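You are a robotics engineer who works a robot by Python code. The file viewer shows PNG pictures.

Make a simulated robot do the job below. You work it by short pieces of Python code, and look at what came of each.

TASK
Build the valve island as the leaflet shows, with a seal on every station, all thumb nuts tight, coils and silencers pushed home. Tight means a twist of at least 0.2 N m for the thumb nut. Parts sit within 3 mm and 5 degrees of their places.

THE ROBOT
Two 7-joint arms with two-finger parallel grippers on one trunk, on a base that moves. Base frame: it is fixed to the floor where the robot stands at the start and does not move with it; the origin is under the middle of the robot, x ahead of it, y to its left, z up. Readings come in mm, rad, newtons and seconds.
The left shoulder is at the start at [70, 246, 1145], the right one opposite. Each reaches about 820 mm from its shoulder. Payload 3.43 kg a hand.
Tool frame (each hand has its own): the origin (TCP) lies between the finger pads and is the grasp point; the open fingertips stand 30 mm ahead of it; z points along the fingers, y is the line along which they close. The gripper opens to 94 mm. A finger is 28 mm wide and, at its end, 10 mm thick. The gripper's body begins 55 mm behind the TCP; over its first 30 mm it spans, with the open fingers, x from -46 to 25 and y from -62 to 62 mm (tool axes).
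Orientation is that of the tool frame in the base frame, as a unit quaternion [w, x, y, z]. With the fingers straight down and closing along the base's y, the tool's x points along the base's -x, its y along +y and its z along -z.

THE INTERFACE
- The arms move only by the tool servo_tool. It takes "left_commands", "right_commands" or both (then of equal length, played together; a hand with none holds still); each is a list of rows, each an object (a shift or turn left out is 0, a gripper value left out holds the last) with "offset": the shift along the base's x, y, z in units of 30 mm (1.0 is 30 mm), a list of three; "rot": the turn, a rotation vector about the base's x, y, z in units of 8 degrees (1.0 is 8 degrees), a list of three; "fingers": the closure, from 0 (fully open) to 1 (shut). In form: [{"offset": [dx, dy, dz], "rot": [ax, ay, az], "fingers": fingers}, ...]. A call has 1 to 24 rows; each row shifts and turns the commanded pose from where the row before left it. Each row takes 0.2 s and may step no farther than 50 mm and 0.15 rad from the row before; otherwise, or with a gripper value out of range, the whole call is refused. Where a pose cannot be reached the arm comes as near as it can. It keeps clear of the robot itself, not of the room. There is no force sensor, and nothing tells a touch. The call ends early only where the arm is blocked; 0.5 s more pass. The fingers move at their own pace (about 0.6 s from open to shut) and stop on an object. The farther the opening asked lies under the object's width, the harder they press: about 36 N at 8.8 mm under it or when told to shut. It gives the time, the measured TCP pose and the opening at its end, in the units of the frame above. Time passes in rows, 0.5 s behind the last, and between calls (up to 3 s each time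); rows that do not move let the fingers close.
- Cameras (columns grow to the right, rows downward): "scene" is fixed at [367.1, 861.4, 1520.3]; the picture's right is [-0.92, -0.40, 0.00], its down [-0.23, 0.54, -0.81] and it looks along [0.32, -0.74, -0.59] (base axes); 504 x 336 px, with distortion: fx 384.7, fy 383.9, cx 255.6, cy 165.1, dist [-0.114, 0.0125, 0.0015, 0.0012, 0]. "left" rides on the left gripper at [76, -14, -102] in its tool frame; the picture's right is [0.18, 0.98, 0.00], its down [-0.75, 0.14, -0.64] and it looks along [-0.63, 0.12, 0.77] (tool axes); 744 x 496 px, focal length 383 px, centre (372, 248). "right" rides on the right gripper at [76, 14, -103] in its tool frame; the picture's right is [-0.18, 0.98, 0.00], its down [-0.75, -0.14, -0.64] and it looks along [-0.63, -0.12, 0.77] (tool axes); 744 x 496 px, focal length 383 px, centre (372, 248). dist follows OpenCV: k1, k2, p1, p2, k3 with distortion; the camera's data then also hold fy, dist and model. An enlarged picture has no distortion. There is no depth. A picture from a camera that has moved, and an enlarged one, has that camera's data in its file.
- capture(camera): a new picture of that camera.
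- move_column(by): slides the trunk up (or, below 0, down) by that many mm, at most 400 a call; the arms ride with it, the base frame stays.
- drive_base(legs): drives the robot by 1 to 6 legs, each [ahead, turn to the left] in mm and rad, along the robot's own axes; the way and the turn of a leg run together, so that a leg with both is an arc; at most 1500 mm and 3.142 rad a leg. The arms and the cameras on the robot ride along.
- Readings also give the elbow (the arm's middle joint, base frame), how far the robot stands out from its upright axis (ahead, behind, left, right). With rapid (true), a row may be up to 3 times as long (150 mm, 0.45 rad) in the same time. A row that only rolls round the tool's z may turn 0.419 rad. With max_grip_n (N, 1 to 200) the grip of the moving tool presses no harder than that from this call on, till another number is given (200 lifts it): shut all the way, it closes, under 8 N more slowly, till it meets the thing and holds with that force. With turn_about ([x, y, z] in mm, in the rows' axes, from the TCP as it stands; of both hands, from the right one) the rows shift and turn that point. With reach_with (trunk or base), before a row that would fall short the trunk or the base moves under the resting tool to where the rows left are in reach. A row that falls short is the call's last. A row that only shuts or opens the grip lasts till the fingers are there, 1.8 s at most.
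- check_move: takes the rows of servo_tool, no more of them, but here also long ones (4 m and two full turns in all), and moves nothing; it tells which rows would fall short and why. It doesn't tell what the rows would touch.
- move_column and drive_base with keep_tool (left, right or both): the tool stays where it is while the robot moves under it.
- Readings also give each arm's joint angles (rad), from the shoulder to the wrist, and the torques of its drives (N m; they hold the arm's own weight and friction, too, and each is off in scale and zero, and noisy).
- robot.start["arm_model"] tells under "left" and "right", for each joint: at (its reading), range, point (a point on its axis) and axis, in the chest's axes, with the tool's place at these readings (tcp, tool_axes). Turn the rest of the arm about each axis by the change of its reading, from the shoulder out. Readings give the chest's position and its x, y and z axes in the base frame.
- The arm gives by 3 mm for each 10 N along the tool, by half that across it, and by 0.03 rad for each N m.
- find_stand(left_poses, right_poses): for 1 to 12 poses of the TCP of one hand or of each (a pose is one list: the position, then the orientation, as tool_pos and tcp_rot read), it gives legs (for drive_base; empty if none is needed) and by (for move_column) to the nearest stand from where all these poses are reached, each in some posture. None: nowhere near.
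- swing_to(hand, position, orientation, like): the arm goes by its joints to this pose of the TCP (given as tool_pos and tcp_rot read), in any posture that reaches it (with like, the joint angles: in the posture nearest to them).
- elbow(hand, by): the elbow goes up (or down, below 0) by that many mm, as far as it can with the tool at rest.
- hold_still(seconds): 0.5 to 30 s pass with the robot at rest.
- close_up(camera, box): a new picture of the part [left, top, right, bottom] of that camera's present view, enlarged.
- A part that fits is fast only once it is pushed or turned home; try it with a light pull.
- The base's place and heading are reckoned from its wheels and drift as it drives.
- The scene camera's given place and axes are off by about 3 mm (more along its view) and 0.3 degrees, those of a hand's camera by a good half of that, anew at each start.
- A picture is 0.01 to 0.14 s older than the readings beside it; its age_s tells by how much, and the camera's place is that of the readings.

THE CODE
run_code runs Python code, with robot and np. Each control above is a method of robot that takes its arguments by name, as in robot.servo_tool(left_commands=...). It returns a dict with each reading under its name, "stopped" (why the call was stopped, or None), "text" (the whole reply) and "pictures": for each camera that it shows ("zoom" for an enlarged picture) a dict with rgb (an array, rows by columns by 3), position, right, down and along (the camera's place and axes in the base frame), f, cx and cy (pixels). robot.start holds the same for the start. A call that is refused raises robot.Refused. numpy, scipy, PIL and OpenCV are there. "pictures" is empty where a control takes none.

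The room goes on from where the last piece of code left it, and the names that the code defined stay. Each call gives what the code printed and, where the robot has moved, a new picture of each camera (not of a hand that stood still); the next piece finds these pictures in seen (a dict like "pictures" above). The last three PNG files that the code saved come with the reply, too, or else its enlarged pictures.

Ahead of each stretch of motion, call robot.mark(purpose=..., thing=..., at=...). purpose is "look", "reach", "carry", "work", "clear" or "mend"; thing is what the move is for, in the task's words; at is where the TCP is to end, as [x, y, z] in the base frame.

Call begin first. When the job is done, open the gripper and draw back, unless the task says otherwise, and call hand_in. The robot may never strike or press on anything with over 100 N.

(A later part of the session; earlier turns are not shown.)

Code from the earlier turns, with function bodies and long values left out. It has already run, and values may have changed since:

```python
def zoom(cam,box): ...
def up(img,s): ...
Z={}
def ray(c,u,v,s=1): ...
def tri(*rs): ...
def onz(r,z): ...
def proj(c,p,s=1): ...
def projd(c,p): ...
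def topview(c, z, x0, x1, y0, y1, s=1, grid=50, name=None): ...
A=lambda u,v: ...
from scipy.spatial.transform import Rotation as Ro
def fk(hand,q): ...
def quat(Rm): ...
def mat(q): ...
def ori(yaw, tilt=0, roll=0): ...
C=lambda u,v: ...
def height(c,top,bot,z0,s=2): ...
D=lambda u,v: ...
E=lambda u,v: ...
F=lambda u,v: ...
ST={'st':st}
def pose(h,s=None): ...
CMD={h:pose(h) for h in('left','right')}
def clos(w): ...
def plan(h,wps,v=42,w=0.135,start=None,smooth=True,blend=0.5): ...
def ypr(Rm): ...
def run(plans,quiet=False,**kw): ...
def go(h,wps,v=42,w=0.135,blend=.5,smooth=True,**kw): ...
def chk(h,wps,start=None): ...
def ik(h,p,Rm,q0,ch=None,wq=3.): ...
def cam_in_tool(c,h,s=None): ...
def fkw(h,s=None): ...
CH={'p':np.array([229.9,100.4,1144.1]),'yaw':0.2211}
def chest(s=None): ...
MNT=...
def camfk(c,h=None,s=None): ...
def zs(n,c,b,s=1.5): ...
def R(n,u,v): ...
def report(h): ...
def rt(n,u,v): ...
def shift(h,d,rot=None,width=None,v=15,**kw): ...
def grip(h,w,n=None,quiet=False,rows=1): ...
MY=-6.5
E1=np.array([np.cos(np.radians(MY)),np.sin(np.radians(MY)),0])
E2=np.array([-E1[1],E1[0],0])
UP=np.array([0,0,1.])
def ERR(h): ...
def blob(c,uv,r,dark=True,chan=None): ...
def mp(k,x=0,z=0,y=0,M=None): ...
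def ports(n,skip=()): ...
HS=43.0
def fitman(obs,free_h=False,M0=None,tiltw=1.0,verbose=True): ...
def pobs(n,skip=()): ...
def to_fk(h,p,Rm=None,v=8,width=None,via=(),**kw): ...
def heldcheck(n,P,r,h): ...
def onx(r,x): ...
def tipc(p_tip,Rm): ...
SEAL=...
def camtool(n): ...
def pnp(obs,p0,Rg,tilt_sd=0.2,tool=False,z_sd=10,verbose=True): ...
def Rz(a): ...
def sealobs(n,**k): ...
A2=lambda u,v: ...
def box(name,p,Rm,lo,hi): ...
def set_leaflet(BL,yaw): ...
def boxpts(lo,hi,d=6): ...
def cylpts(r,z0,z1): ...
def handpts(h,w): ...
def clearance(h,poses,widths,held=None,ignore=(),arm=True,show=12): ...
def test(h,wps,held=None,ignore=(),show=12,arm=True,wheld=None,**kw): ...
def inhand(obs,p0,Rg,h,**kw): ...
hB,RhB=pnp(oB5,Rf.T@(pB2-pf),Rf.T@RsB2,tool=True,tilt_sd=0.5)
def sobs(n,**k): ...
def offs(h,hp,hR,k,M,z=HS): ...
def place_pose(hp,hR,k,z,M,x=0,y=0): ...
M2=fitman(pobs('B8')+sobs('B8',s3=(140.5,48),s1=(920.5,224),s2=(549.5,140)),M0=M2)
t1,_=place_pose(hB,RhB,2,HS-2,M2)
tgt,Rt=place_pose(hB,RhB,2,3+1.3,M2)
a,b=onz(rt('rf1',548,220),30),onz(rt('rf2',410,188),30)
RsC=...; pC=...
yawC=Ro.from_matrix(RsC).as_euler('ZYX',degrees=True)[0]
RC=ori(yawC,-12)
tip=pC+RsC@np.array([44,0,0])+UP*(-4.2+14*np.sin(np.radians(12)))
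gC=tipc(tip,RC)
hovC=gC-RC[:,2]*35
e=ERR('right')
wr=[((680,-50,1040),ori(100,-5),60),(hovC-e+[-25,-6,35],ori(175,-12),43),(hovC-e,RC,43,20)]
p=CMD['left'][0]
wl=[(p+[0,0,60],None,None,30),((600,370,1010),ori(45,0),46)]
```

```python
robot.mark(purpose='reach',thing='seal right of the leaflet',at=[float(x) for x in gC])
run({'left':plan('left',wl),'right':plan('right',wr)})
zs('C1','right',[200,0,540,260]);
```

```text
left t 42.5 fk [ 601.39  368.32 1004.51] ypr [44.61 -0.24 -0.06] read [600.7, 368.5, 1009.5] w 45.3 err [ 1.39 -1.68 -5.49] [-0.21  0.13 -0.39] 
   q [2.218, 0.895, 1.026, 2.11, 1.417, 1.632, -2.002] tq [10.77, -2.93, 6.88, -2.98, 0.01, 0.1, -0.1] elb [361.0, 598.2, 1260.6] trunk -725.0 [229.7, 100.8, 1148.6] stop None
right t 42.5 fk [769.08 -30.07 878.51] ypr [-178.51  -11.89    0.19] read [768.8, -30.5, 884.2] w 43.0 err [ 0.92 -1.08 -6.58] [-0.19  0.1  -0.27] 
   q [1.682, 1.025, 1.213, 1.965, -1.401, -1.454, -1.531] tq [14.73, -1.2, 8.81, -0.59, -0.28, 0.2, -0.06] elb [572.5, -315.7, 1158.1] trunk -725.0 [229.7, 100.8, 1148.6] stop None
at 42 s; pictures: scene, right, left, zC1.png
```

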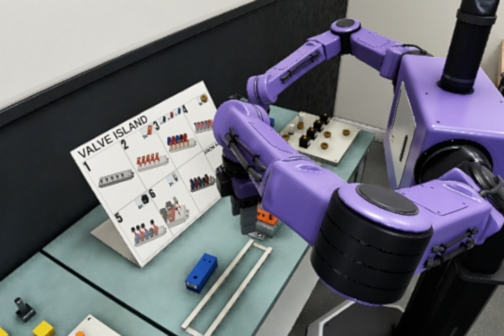

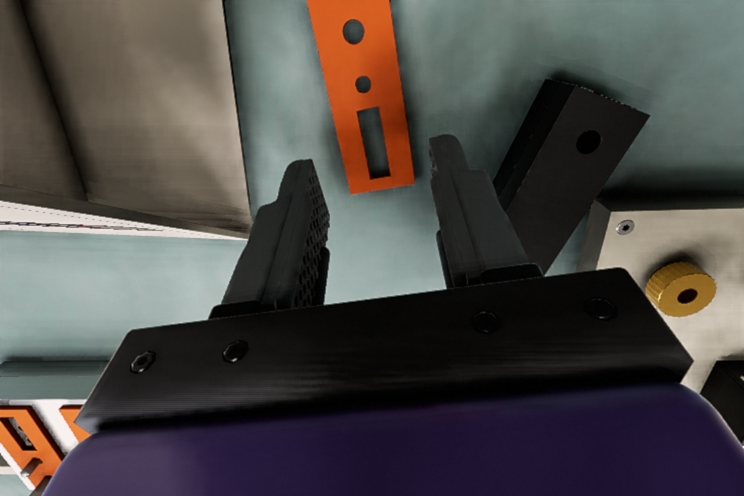

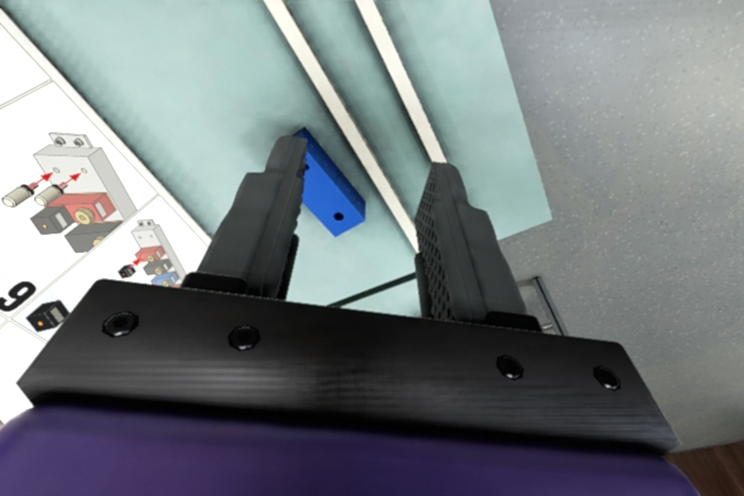

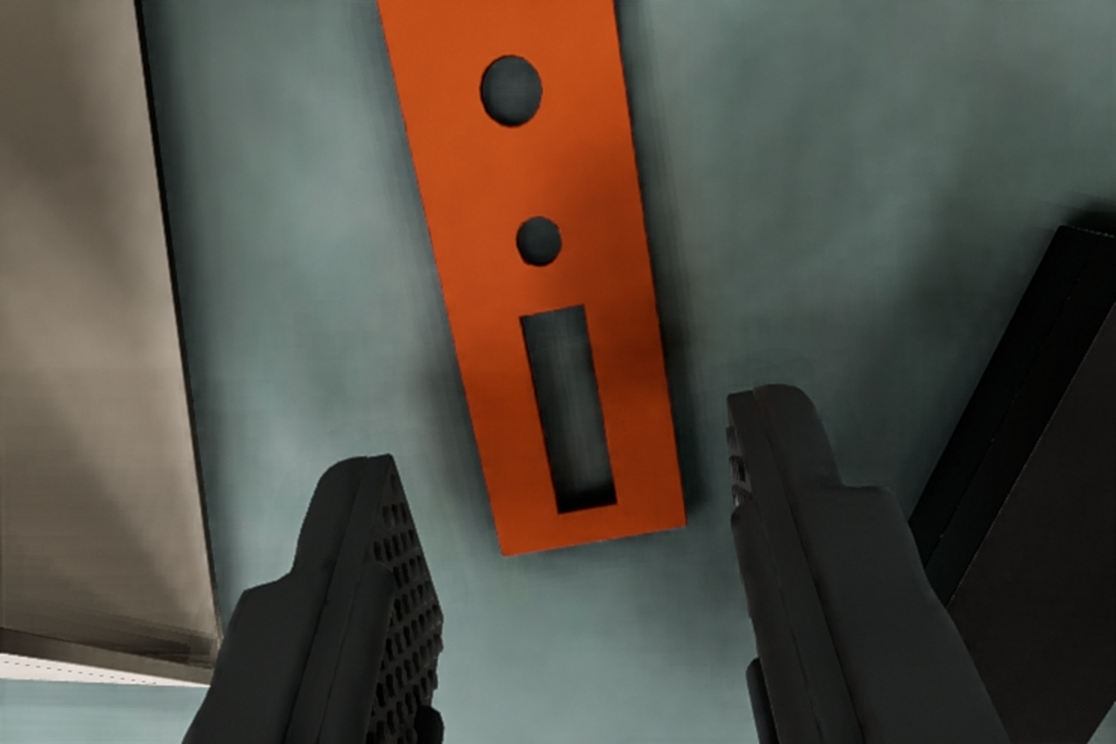

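```python
def chest(s=None):
    s=s or ST['st']
    if 'CH' not in s: s['CH']=dict(CH)
    c=s['CH'];return np.array([c['p'][0],c['p'][1],s['chest position'][2]]),Ro.from_euler('z',c['yaw']).as_matrix()
a,b=onz(rt('C1',390,454),30),onz(rt('C1',728,395),30);print(a,b,b-a,(a+b)/2)
a,b=onz(rt('B1',329,400),30),onz(rt('B1',672,462),30);print('left 42.6',a,b,b-a,(a+b)/2)
oC=sealobs('C1',big=(511.5,91),small=(539,241),s_nr=(519.5,316),s_nl=(584,304),s_fr=(557,514.5),s_fl=(617,503.5),c_fr=(502,556),c_fl=(687,526))
pC,RsC=pnp(oC,pC,RsC)
print(onz(R('C1',222,640),822),onz(R('C1',135,0),822))
```

```text
[ 13.72 -22.33  30.  ] [13.71 22.19 30.  ] [-0.   44.52  0.  ] [13.71 -0.07 30.  ]
left 42.6 [ 14.06 -22.55  30.  ] [13.73 22.66 30.  ] [-0.33 45.2   0.  ] [13.89  0.05 30.  ]
pnp p [827.88 -28.04 820.7 ] zyx [-178.38   -0.12    0.02] d [-0.06  0.02 -1.07  0.01  0.01 -0.1 ] res [0.2, -0.2, -0.1, 0.1, 0.2, 0.2, -0.7, 0.1, 1.0, -1.4, -0.3, -0.3, -0.5, 1.0, -0.0, 0.4]
[751.55  38.42 822.  ] [846.62  21.22 822.  ]
at 42 s; pictures: none, as the robot has not moved
```

```python
MNT['left']=(np.array([75.6,-11.1,-100.55]),MNT['left'][1]);MNT['right']=(np.array([76.3,12.65,-104.8]),MNT['right'][1])
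MAN={'p':np.array([601.7,218.2,851.2]),'R':Rz(MY)}
pC,RsC=pnp(oC,pC,RsC)
yawC=Ro.from_matrix(RsC).as_euler('ZYX',degrees=True)[0]
RC=ori(yawC,-12);tip=pC+RsC@np.array([44,0,0])+UP*(-3.2+14*np.sin(np.radians(12)));gC=tipc(tip,RC);print(gC)
to_fk('right',gC,RC,v=7,via=[(gC-RC[:,2]*8,None,None,14)])
zs('C2','right',[240,0,500,260]);
```

```text
pnp p [828.47 -28.22 823.18] zyx [-178.38   -0.12    0.03] d [-0.59  0.19  2.48  0.01  0.01 -0.  ] res [0.2, -0.2, -0.1, 0.1, 0.2, 0.2, -0.7, 0.1, 1.0, -1.4, -0.3, -0.3, -0.4, 1.0, -0.0, 0.4]
[778.25 -29.64 852.33]
right t 43.6 fk [778.58 -28.7  852.89] ypr [-178.08  -11.58   -0.29] read [780.2, -30.0, 853.6] w 43.0 err [ 1.24 -0.14 -1.53] [0.08 0.53 0.09] 
   q [1.628, 0.986, 1.19, 1.894, -1.457, -1.365, -1.583] tq [15.13, -0.62, 9.1, -0.3, -0.25, 0.21, -0.07] elb [579.3, -304.3, 1148.7] trunk -729.0 [229.8, 100.7, 1148.6] stop None
at 44 s; pictures: scene, right, zC2.png
```

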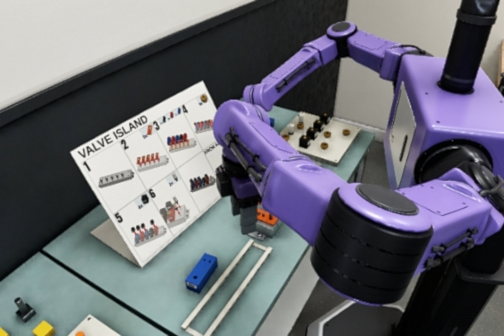

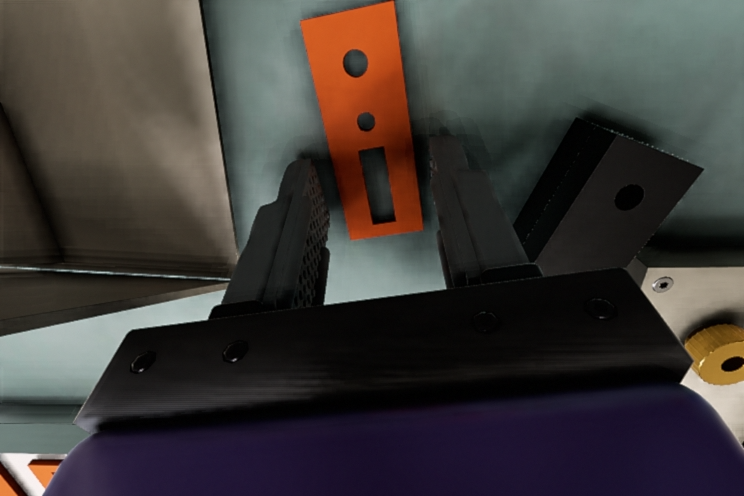

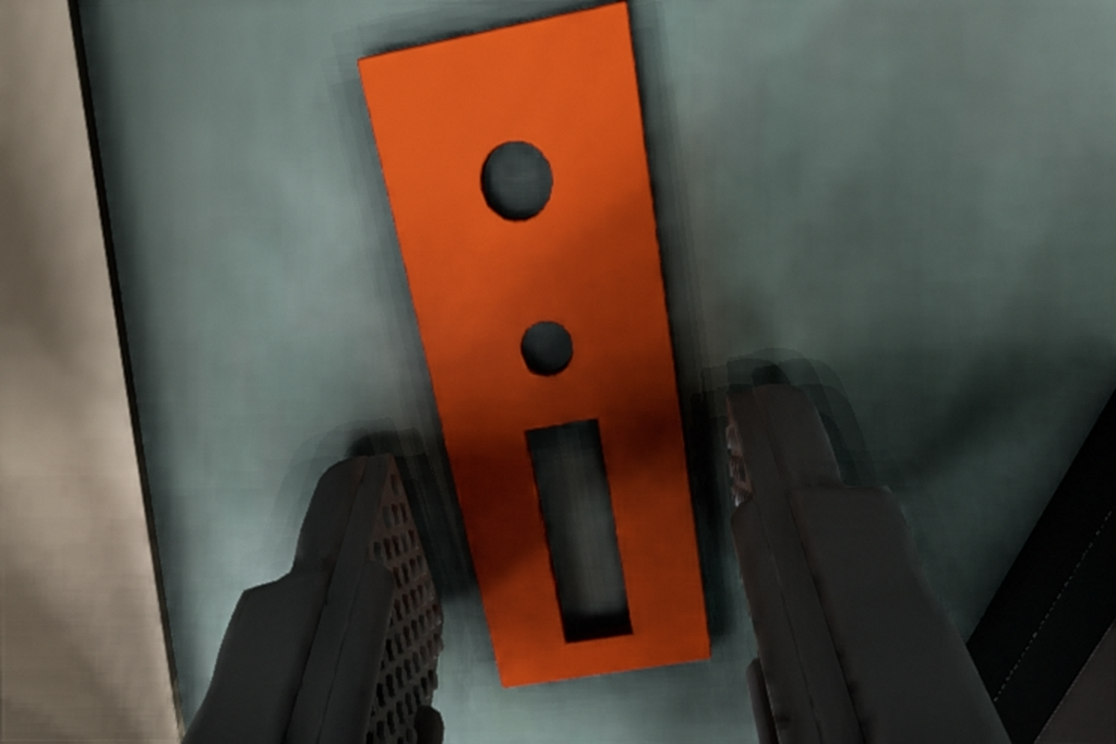

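```python
oC2=sealobs('C2',big=(517,181),small=(547,348),s_nr=(525,431),s_nl=(598,418.5),s_fr=(566,644),s_fl=(633,634),c_fr=(502,688),c_fl=(711,658),c_nr=(358,60),c_nl=(627,2))
pC,RsC=pnp(oC2,pC,RsC)
p,Rm=fkw('right');dz=[RsC.T@(p+Rm@np.array([-14,y,30])-pC) for y in(-21.5,21.5)];print(dz)
d=np.mean([x[2] for x in dz])
if d>-2.6: shift('right',[0,0,-3.3-d],v=3)
grip('right',0,30)
robot.mark(purpose='carry',thing='seal to station 3',at=[640,108,885])
p=CMD['right'][0]
go('right',[(p+[-1,-1,10],None,None,6),(p+[-20,-8,60],None,None,22)])
zs('C3','right',[240,0,500,260]);
```

```text
pnp p [827.1  -27.24 822.42] zyx [-178.22   -0.22    0.01] d [ 1.35 -1.02 -0.76 -0.01 -0.1   0.17] res [0.4, 1.0, 0.4, 1.0, -0.3, -0.2, -0.5, -0.1, 0.1, -1.2, -0.4, -0.9, 0.1, 0.3, 0.6, 0.8, -0.6, -0.3, 0.3, -0.5]
[array([ 56.3 , -21.69,  -1.84]), array([56.15, 21.31, -2.06])]
right t 44.3 fk [779.36 -29.42 852.32] ypr [-178.17  -11.82   -0.35] read [778.8, -29.1, 853.1] w 43.0 err [ 2.03 -0.87 -0.75] [0.15 0.29 0.02] 
   q [1.627, 0.988, 1.189, 1.894, -1.464, -1.36, -1.583] tq [14.55, -0.54, 7.77, 0.12, 0.0, 0.18, 0.03] elb [578.0, -306.1, 1147.3] trunk -729.0 [229.7, 100.8, 1148.6] stop None
right t 45.1 fk [779.07 -29.15 851.92] ypr [-178.01  -11.8    -0.21] read [777.0, -29.3, 851.6] w 30.9 err [ 1.73 -0.6  -1.14] [0.02 0.31 0.14] 
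   q [1.628, 0.986, 1.187, 1.894, -1.464, -1.361, -1.583] tq [14.99, -0.48, 8.86, -0.73, -0.18, 0.18, -0.08] elb [579.5, -305.8, 1148.4] trunk -729.0 [229.7, 100.8, 1148.5] stop None
right t 46.9 fk [759.94 -37.27 911.95] ypr [-178.06  -11.79   -0.22] read [760.9, -36.0, 912.2] w 30.9 err [ 2.61 -0.72 -1.11] [0.03 0.32 0.1 ] 
   q [1.754, 1.082, 1.218, 2.028, -1.328, -1.513, -1.534] tq [14.51, -2.15, 8.86, -1.21, -0.19, 0.14, -0.06] elb [562.4, -325.8, 1167.3] trunk -729.0 [228.2, 99.7, 1148.1] stop None
at 47 s; pictures: scene, right, zC3.png
```

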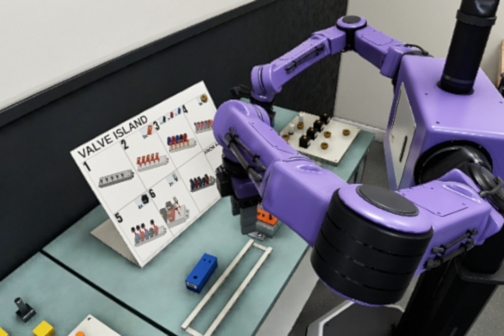

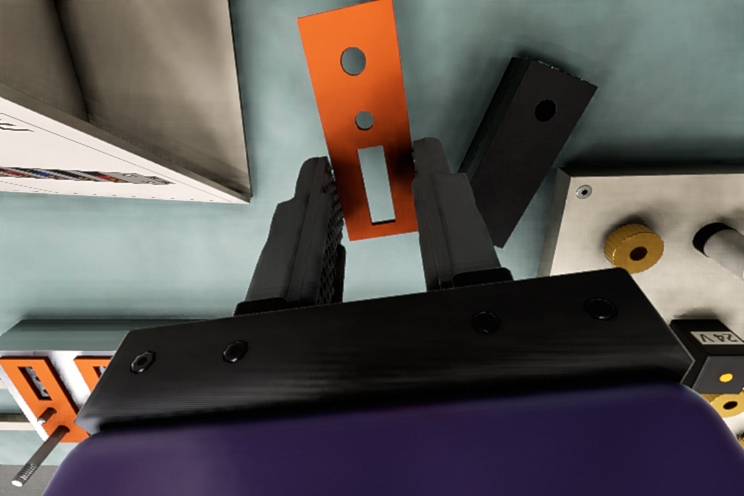

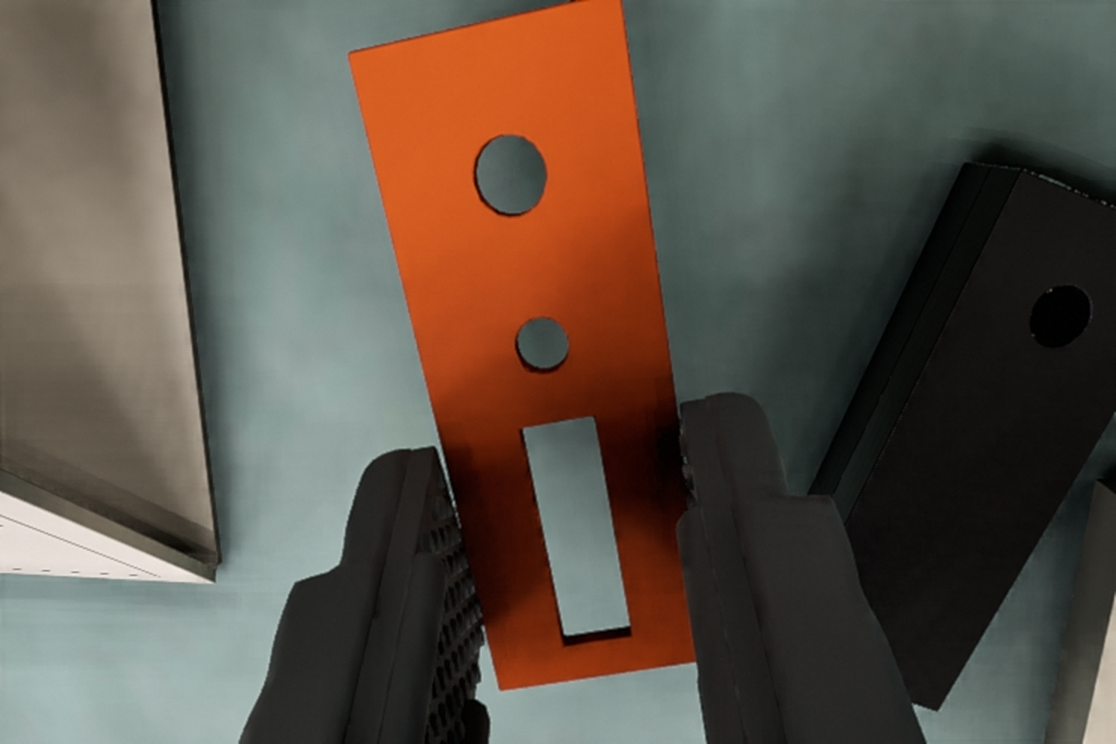

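```python
pf,Rf=fkw('right',Z['C2']['st'])
oC3=sealobs('C3',big=(510.5,176),small=(542,345.5),s_nr=(519.5,429),s_nl=(594,416),s_fr=(563,646),s_fl=(632,636),c_fr=(499,690),c_nr=(348,54))
hC,RhC=pnp(oC3,Rf.T@(pC-pf),Rf.T@RsC,tool=True,tilt_sd=0.5)
sealpts=boxpts((-16,-16,-3),(68,16,0))
tgt,Rt=place_pose(hC,RhC,3,HS+3+5,MAN);print(tgt,ypr(Rt))
e=ERR('right')
wps=[((700,-50,960),ori(130,-12)),((650,50,965),ori(50,-12)),(tgt-e+[0,-5,18],ori(0,-12)),(tgt-e,Rt,None,10)]
test('right',wps,hC+sealpts@RhC.T,wheld=31,show=25)
r=chk('right',wps)
if r['text'].startswith('every'):
    go('right',wps)
    zs('C4','right',[240,0,500,260]);zs('C5','right',[0,0,330,260]);
```

```text
pnp p [42.6  -0.16 37.94] zyx [ 179.83   12.28 -179.41] d [-0.8  -0.53  1.85  0.33 -0.48  0.37] res [0.1, 0.4, 0.3, 0.5, 0.4, 0.4, -0.3, 0.4, 0.6, -1.1, -1.0, -1.2, 0.1, 1.4, -0.3, -0.8]
[639.34 109.57 930.21] [ -6.8  -12.28  -0.64]
clear: [('stud3', 'held', 3.8, 26)] of 27 q_end [ 2.18  0.43  0.83  1.94 -0.56 -1.21  1.72]
every row is in reach
right t 53.4 fk [638.81 109.04 931.23] ypr [ -6.91 -12.06  -0.56] read [638.5, 108.2, 929.6] w 30.9 err [ 2.07 -1.24 -0.09] [ 0.05 -0.23 -0.13] 
   q [2.154, 0.452, 0.852, 1.95, -0.597, -1.232, 1.749] tq [16.34, -0.72, 7.09, -3.71, 0.24, 0.19, 0.0] elb [604.8, -178.9, 1281.9] trunk -729.0 [229.1, 100.7, 1150.7] stop None
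at 53 s; pictures: scene, right, zC4.png, zC5.png
```

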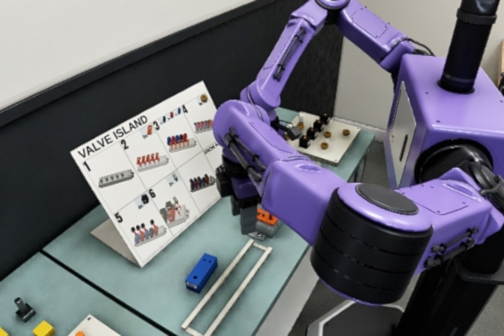

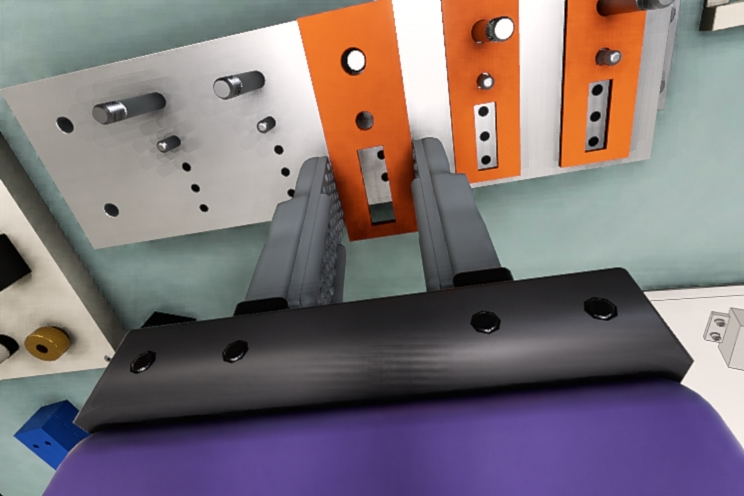

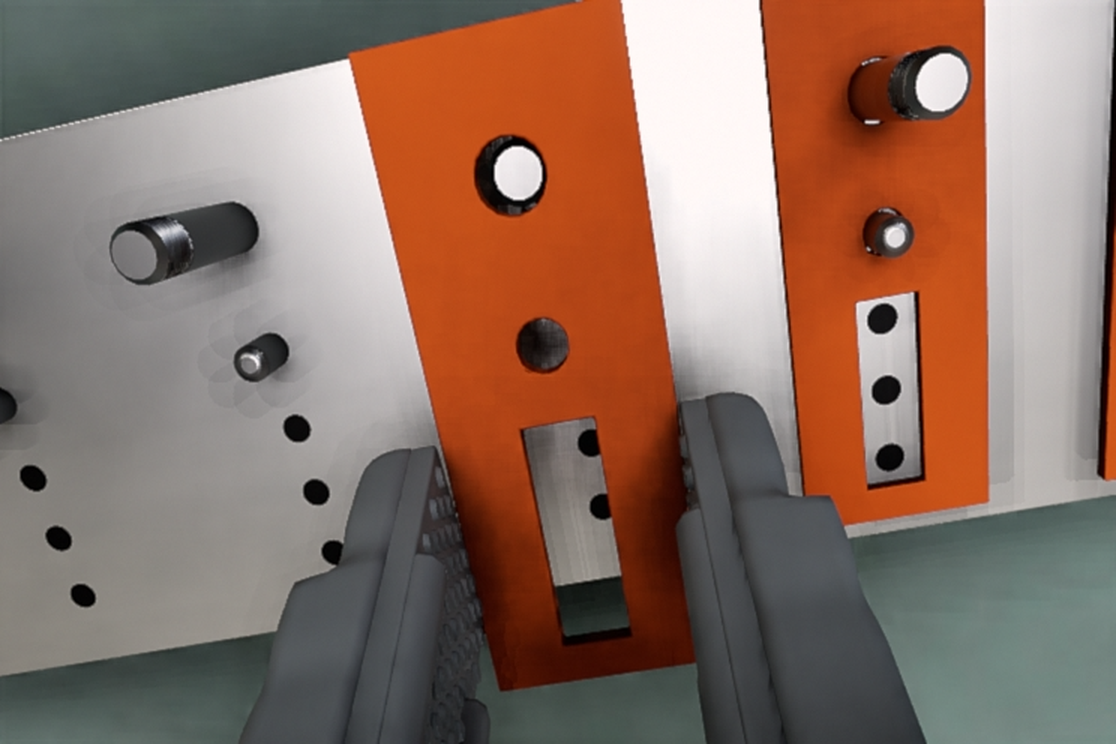

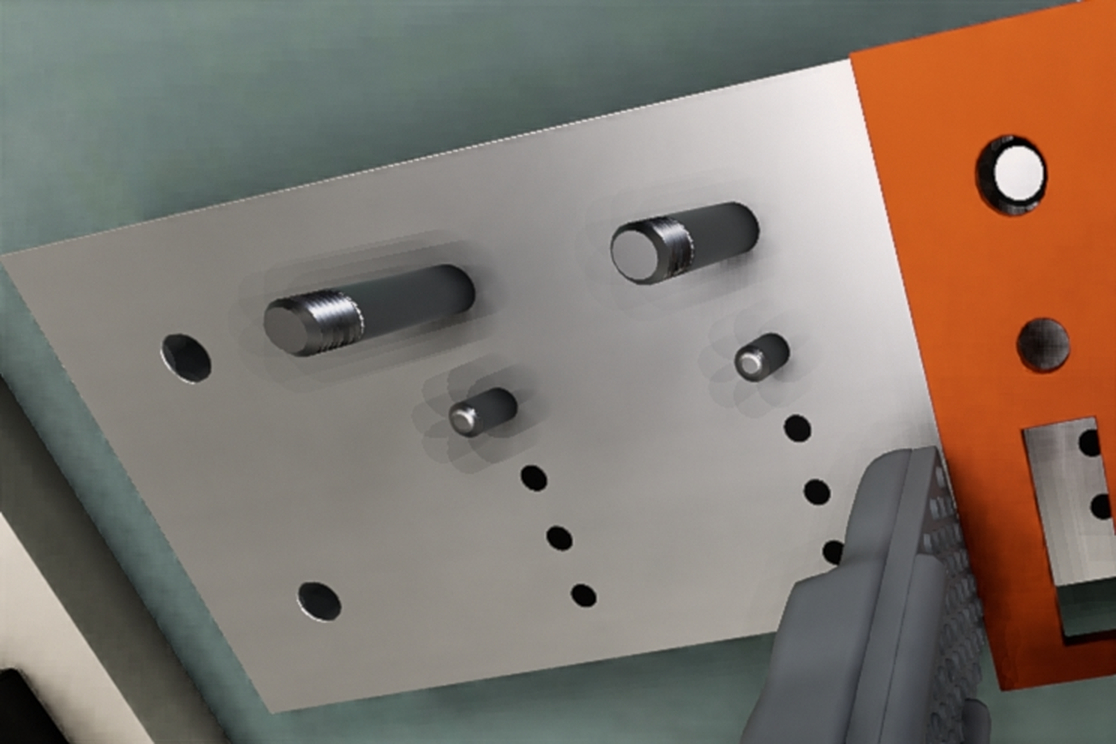

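```python
def fitman2(obs,M0=None,**kw):
    M=fitman(obs,M0=M0,verbose=False,**kw)
    for th in(2.5,1.5):
        r=np.array([np.linalg.norm(proj(camfk(Z[n]),mp(*k,M=M))-uv)*1000/Z[n]['f'] for n,k,uv in obs])
        obs2=[o for o,x in zip(obs,r) if x<max(th,1.5*np.median(r))];M=fitman(obs2,M0=M0,verbose=th==1.5,**kw)
    return M
M3=fitman2(pobs('C4',(3,))+pobs('C5',(3,))+sobs('C4',s4=(133,255),s3=(518.5,173.5),s2=(941.5,82))+sobs('C5',s5=(285,329)))
a,b=offs('right',hC,RhC,3,M3)
for uv in((186.5,358),(320,601.5),(0,256),(272,713)):
    o,d=R('C5',*uv);ol=M3['R'].T@(o-M3['p']);dl=M3['R'].T@d;print(onz((ol,dl),0))
tgt,Rt=place_pose(hC,RhC,3,HS+3+0.6,M3)
to_fk('right',tgt,Rt,v=4)
offs('right',hC,RhC,3,M3)
zs('C6','right',[240,0,500,260]);
```

```text
fit [-0.91  0.03  2.28  0.07  0.02  0.24  0.  ] rms 0.37 n 19
offset [ 0.08 -0.31  6.67] zyx [-0.37 -0.26  0.01]
[   2.   -261.97   -0.  ]
[  50.  -261.8    0. ]
[ -19.74 -285.29    0.  ]
[  71.79 -285.4     0.  ]
right t 54.1 fk [639.08 109.82 928.23] ypr [ -6.5  -12.48  -0.78] read [639.1, 110.1, 927.7] w 30.9 err [ 2.23 -1.1   0.2 ] [-0.13 -0.04 -0.04] 
   q [2.143, 0.445, 0.852, 1.939, -0.592, -1.236, 1.738] tq [15.45, -0.69, 7.04, -3.68, 0.08, 0.24, -0.08] elb [608.0, -172.0, 1281.8] trunk -729.0 [229.2, 100.7, 1150.7] stop None
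offset [ 0.05 -0.01  4.04] zyx [ 0.09  0.17 -0.2 ]
at 54 s; pictures: scene, right, zC6.png
```

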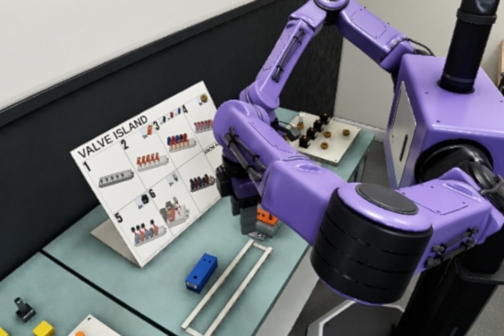

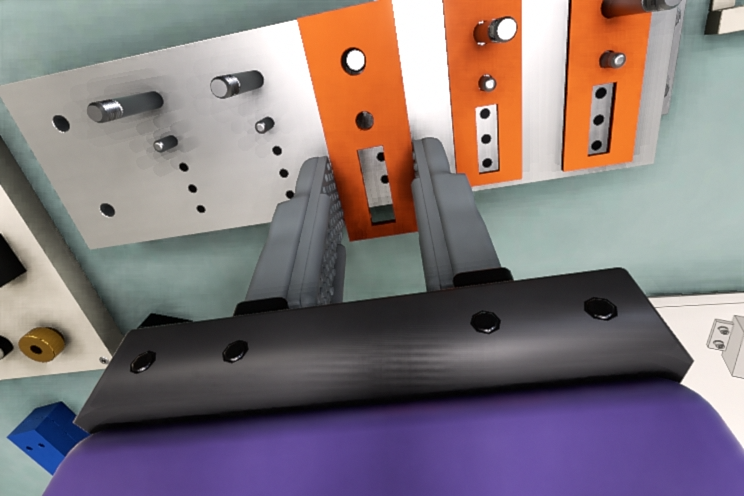

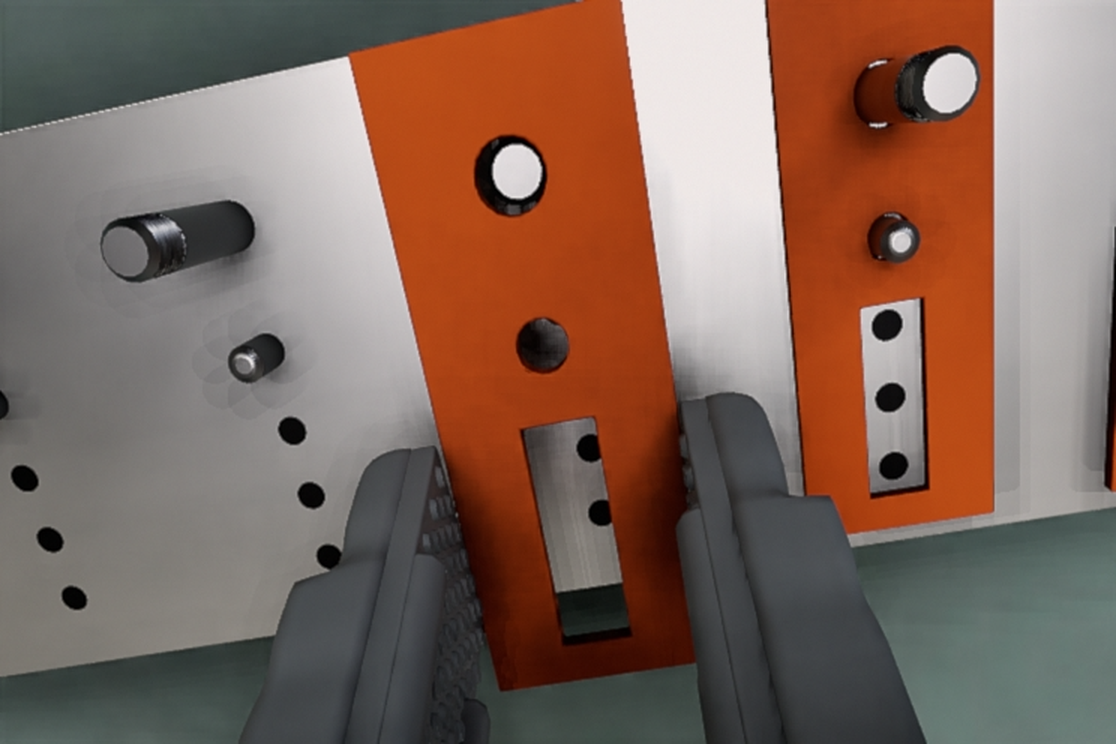

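```python
M3=fitman2(pobs('C6',(3,))+sobs('C6',s4=(124.5,251),s3=(517.5,172),s2=(951,82)),M0=M3)
offs('right',hC,RhC,3,M3)
tgt,Rt=place_pose(hC,RhC,3,3+1.0,M3);t1,_=place_pose(hC,RhC,3,HS-2,M3);t2,_=place_pose(hC,RhC,3,18,M3)
to_fk('right',tgt,None,v=5,via=[(t1,None,None,3),(t2,None,None,9)])
offs('right',hC,RhC,3,M3,0)
zs('C7','right',[240,0,500,260]);
```

```text
fit [-0.23  0.52  0.24 -0.04  0.   -0.01  0.  ] rms 0.4 n 11
offset [ 0.36 -0.53  3.74] zyx [ 0.1   0.17 -0.16]
right t 56.2 fk [639.27 110.15 885.55] ypr [ -6.55 -12.56  -0.86] read [638.7, 109.7, 884.5] w 30.9 err [ 2.84 -1.2   0.11] [-0.2   0.05 -0.07] 
   q [2.054, 0.412, 0.819, 1.911, -0.686, -1.15, 1.724] tq [15.87, -0.68, 7.12, -3.22, 0.12, 0.2, -0.05] elb [618.1, -161.5, 1257.0] trunk -729.0 [229.8, 100.1, 1149.6] stop None
offset [ 0.5  -0.21  4.13] zyx [ 0.07  0.25 -0.25]
at 56 s; pictures: scene, right, zC7.png
```

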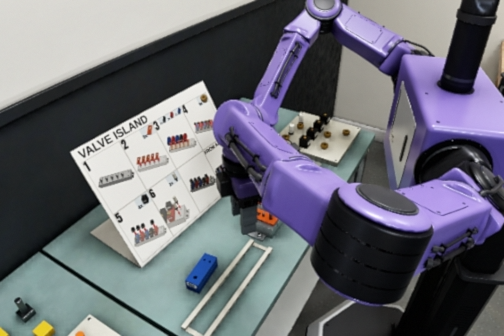

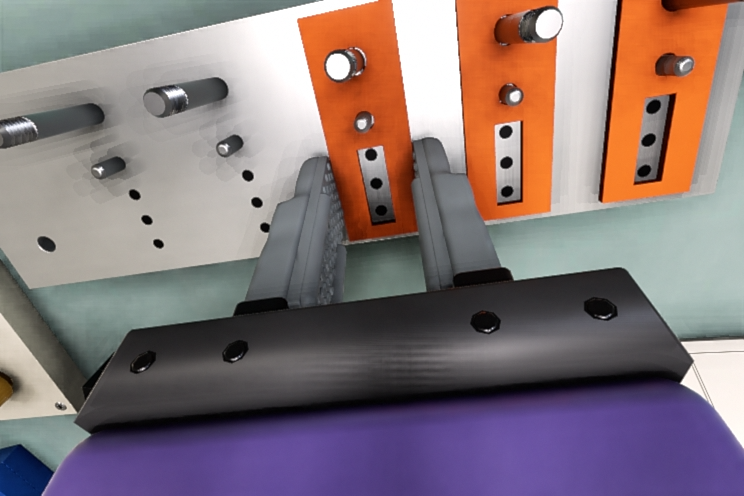

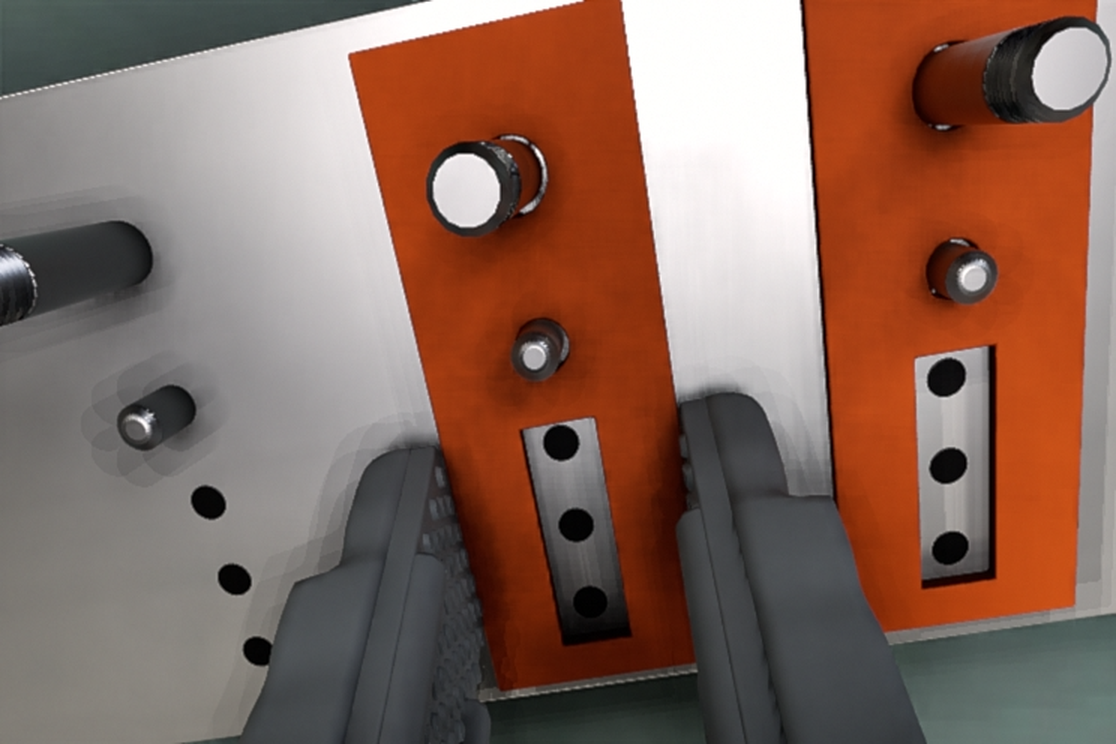

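```python
robot.mark(purpose='clear',thing='seal on station 3',at=[640,108,945])
grip('right',43)
a=robot.start['pictures']['right'];up(a['rgb'][170:240,0:240],5).save('t.png')
def bb(p): return np.array([p@E1,p@E2,p[2]])
for uv in((5,200),(200,187)): print(bb(onz(ray(a,*uv),0)))
for uv in((5,216),(200,203)): print([bb(onz(ray(a,*uv),z)) for z in(80,100)])
print('bench back',bb(onz(R('P1r',96,270),820)),bb(onz(R('r1',0,679),820)),bb(onz(R('r1',530,730),820)))
print('seal D',onz(R('r1',733,581),823),onz(R('r1',739,686),823),onz(R('r1',759,580),823))
Z['wl']=zoom('scene',[290,90,440,190]);up(Z['wl']['rgb'],2).save('wl.png')
```

```text
right t 56.7 fk [639.27 110.15 885.55] ypr [ -6.49 -12.56  -0.85] read [638.8, 109.9, 884.4] w 42.9 err [ 2.84 -1.2   0.11] [-0.19  0.05 -0.02] 
   q [2.054, 0.412, 0.819, 1.911, -0.686, -1.15, 1.723] tq [16.01, -0.57, 7.1, -2.97, 0.15, 0.16, -0.02] elb [618.1, -161.5, 1257.0] trunk -729.0 [229.8, 100.1, 1149.6] stop None
[ 1018.17 -1603.67     0.  ]
[1014.77 -840.8     0.  ]
[array([ 1039.6 , -1557.78,    80.  ]), array([ 1027.17, -1533.6 ,   100.  ])]
[array([1034.68, -820.13,   80.  ]), array([1022.33, -808.64,  100.  ])]
bench back [1018.96 -309.7   820.  ] [1018.8    -1.31  820.  ] [1017.4   113.78  820.  ]
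seal D [973.65  38.03 823.  ] [1004.93   41.94  823.  ] [973.15  43.39 823.  ]
at 57 s; pictures: scene, right, t.png, wl.png
```

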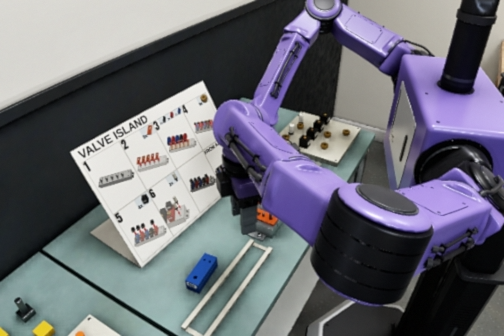

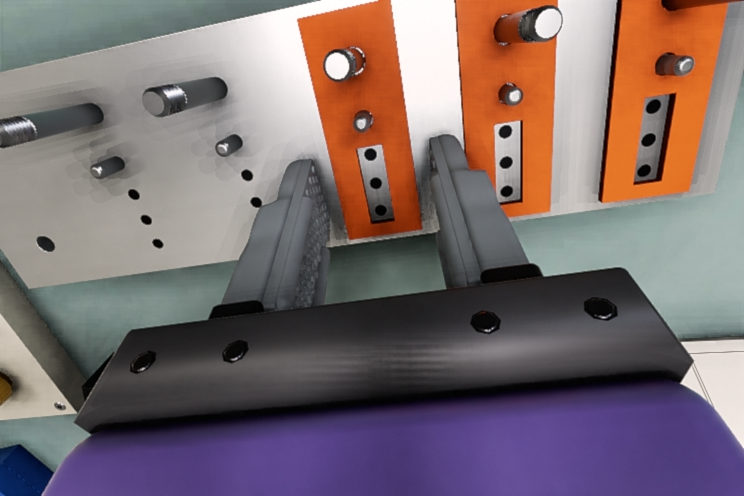

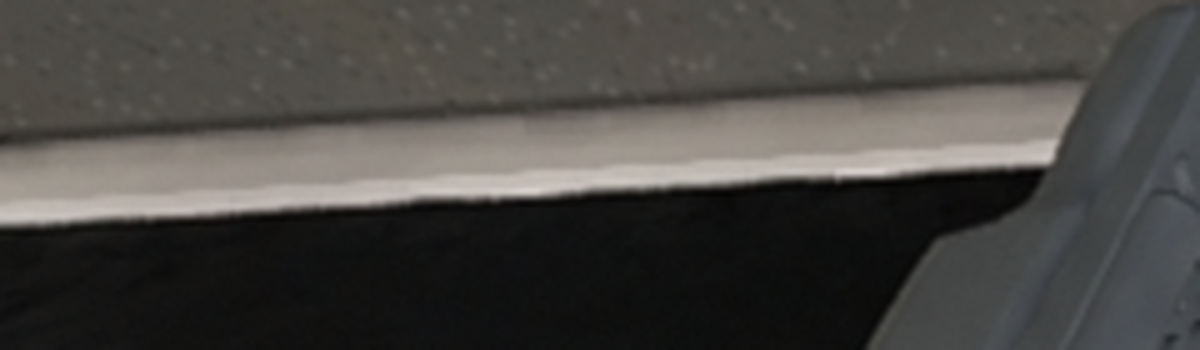

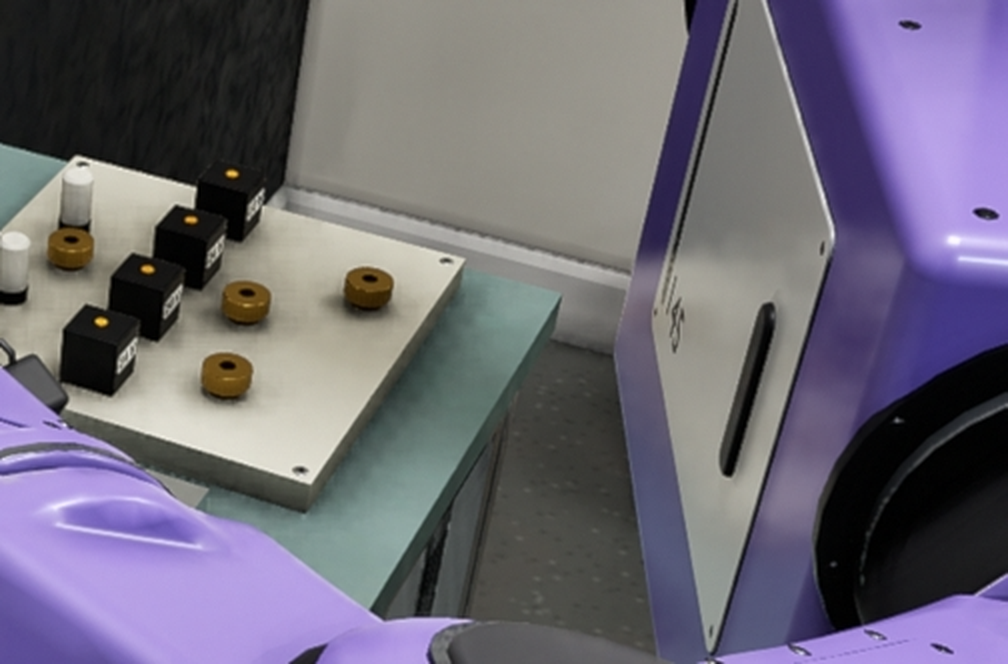

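```python
box('wall',(0,0,0),Rz(MY),(1022,-2000,0),(1100,2000,2500))
set_leaflet((821,454),-10.4)
p=CMD['right'][0];e=ERR('right')
RL=ori(74,30);pL=np.array([925,-10,950.])
wps=[(p+[0,0,62],None,None,30),((760,-40,975),ori(35,10)),((880,-50,960),ori(68,26)),(pL-e,RL,None,20)]
test('right',wps,show=45);chk('right',wps);
```

```text
clear: [('man', 'fing', 16.8, 0), ('pin2', 'fing', 18.4, 0), ('pin3', 'fing', 20.4, 0), ('pin4', 'fing', 21.5, 0), ('leaf', 'body', 24.8, 16), ('leaf', 'bar', 26.2, 16), ('stud2', 'fing', 28.9, 0), ('stud3', 'fing', 30.1, 0), ('stud4', 'fing', 30.8, 0), ('leaf', 'fing', 35.6, 10), ('leaf', 'flange', 41.2, 16)] of 17 q_end [ 1.73  0.8   1.2   1.2  -0.66 -1.17 -0.54]
every row is in reach
at 57 s; pictures: scene
```

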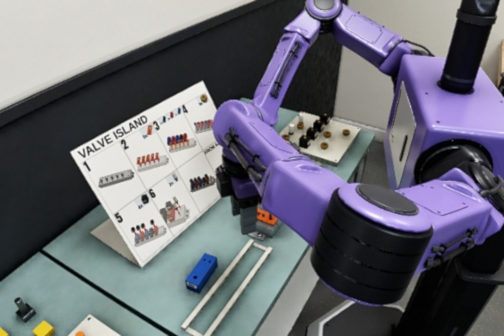

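```python
robot.mark(purpose='reach',thing='seal behind the leaflet',at=[925,-10,950])
wps[1]=((760,-45,975),ori(35,10),60);wps[2]=((880,-52,960),ori(68,26),80)
test('right',wps,show=25)
go('right',wps)
zs('D1','right',[180,0,580,300]);
```

```text
clear: [('man', 'fing', 16.8, 0), ('pin2', 'fing', 18.4, 0), ('pin3', 'fing', 20.4, 0), ('pin4', 'fing', 21.5, 0), ('leaf', 'body', 24.8, 16)] of 17 q_end [ 1.73  0.8   1.2   1.2  -0.66 -1.17 -0.54]
right t 60.6 fk [924.37  -9.37 949.52] ypr [73.88 30.01 -0.  ] read [923.3, -8.8, 948.4] w 80.0 err [ 2.21 -0.57 -0.37] [ 0.01 -0.01 -0.12] 
   q [1.766, 0.791, 1.147, 1.211, -0.625, -1.15, -0.55] tq [19.31, -1.91, 8.86, -2.35, 0.2, 0.52, -0.07] elb [605.6, -257.2, 1175.0] trunk -729.0 [228.0, 100.1, 1146.9] stop None
at 61 s; pictures: scene, right, zD1.png
```

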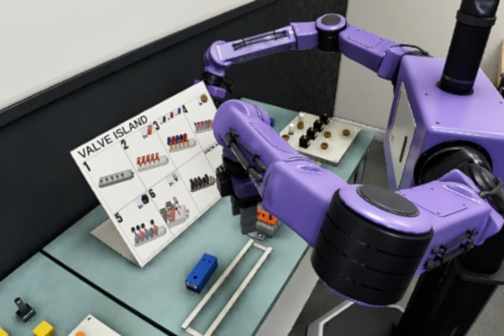

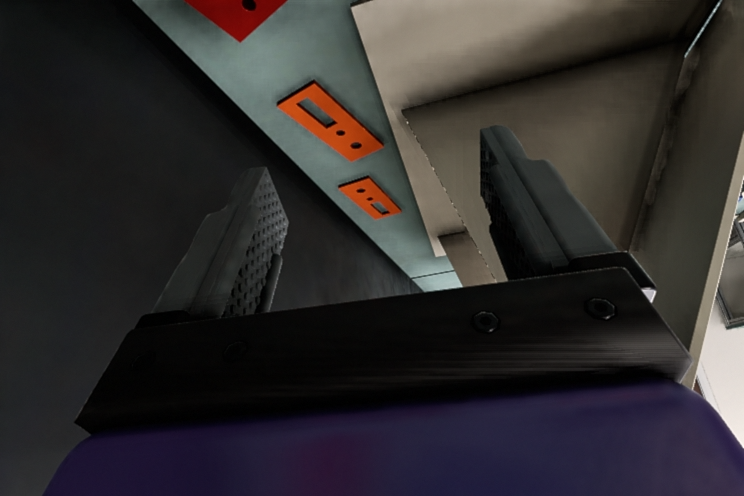

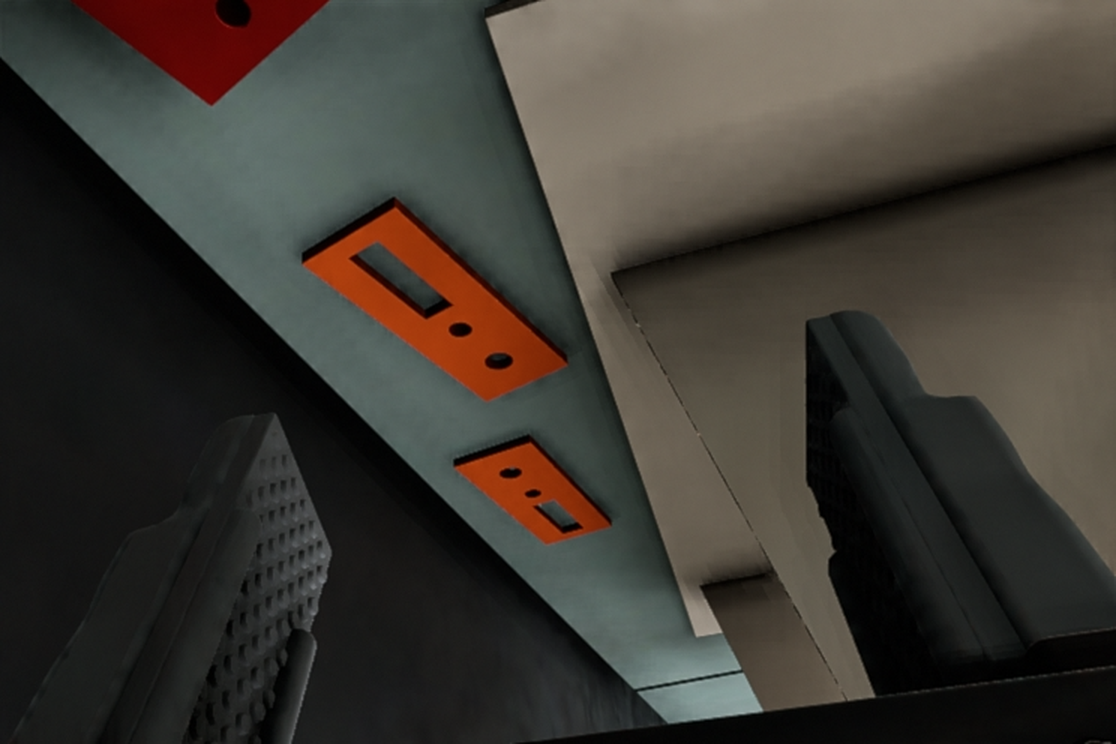

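```python
pD,RsD=pnp(sealobs('D1',big=(498.5,361),small=(460.5,329.5),c_fl=(394,206),c_fr=(302,262),c_nl=(567,363),c_nr=(488,402)),(980,105,823),Rz(-85),z_sd=.5)
pE,RsE=pnp(sealobs('D1',big=(510.5,473),small=(533,493.5),c_nr=(530,442),c_nl=(454,466),c_fr=(612,525),c_fl=(548,544)),(1000,200,823),Rz(90),z_sd=.5)
for p,Rm in((pD,RsD),(pE,RsE)): print([bb(p+Rm@np.array(SEAL[k])) for k in('c_nl','c_nr','c_fl','c_fr')])
print('foot',onz(R('D1',487,17),823),onz(R('D1',697,637),823),bb(onz(R('D1',487,17),823)),bb(onz(R('D1',697,637),823)))
print('rib',bb(onz(R('D1',612,274),823)),bb(onz(R('D1',702,588),823)),bb(onz(R('D1',1116,148),823)))
print('bench edge',bb(onz(R('D1',0,60),820)),bb(onz(R('D1',637,690),820)))
zs('D2','right',[380,0,744,400])
g=zoom('right',[60,0,460,300])['rgb'].astype(float);up((255*np.clip(g/110,0,1)**.7).astype(np.uint8),1.5).save('t.png')
```

```text
pnp p [990.81 131.   804.56] zyx [-68.53   6.    -6.2 ] d [-24.96  13.03 -18.44  -7.01   5.06  16.77] res [5.3, -4.3, -2.4, 0.3, -89.2, 74.3, 59.5, -33.2, -58.8, 30.8, 81.8, -43.5]
pnp p [1025.65  199.44  809.65] zyx [99.39 -0.79  1.65] d [ -0.56 -25.65 -13.35   1.71  -0.65   9.4 ] res [-4.8, 5.8, 0.1, 2.1, -78.6, 35.0, 60.1, -14.8, -49.0, 15.8, 72.5, -22.8]
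[array([976.11, 263.99, 804.51]), array([948.18, 248.75, 807.94]), array([1015.3 ,  190.21,  795.74]), array([987.37, 174.97, 799.17])]
[array([985.48, 294.49, 809.89]), array([1016.24,  303.26,  808.97]), array([962.49, 375.28, 811.04]), array([993.25, 384.05, 810.12])]
foot [931.97   6.18 823.  ] [1009.05  418.49  823.  ] [925.28 111.65 823.  ] [955.18 530.02 823.  ]
rib [921.24 195.77 823.  ] [938.73 450.37 823.  ] [792.58 205.27 823.  ]
bench edge [1020.43   84.13  820.  ] [1016.5   634.02  820.  ]
at 61 s; pictures: zD2.png, t.png
```

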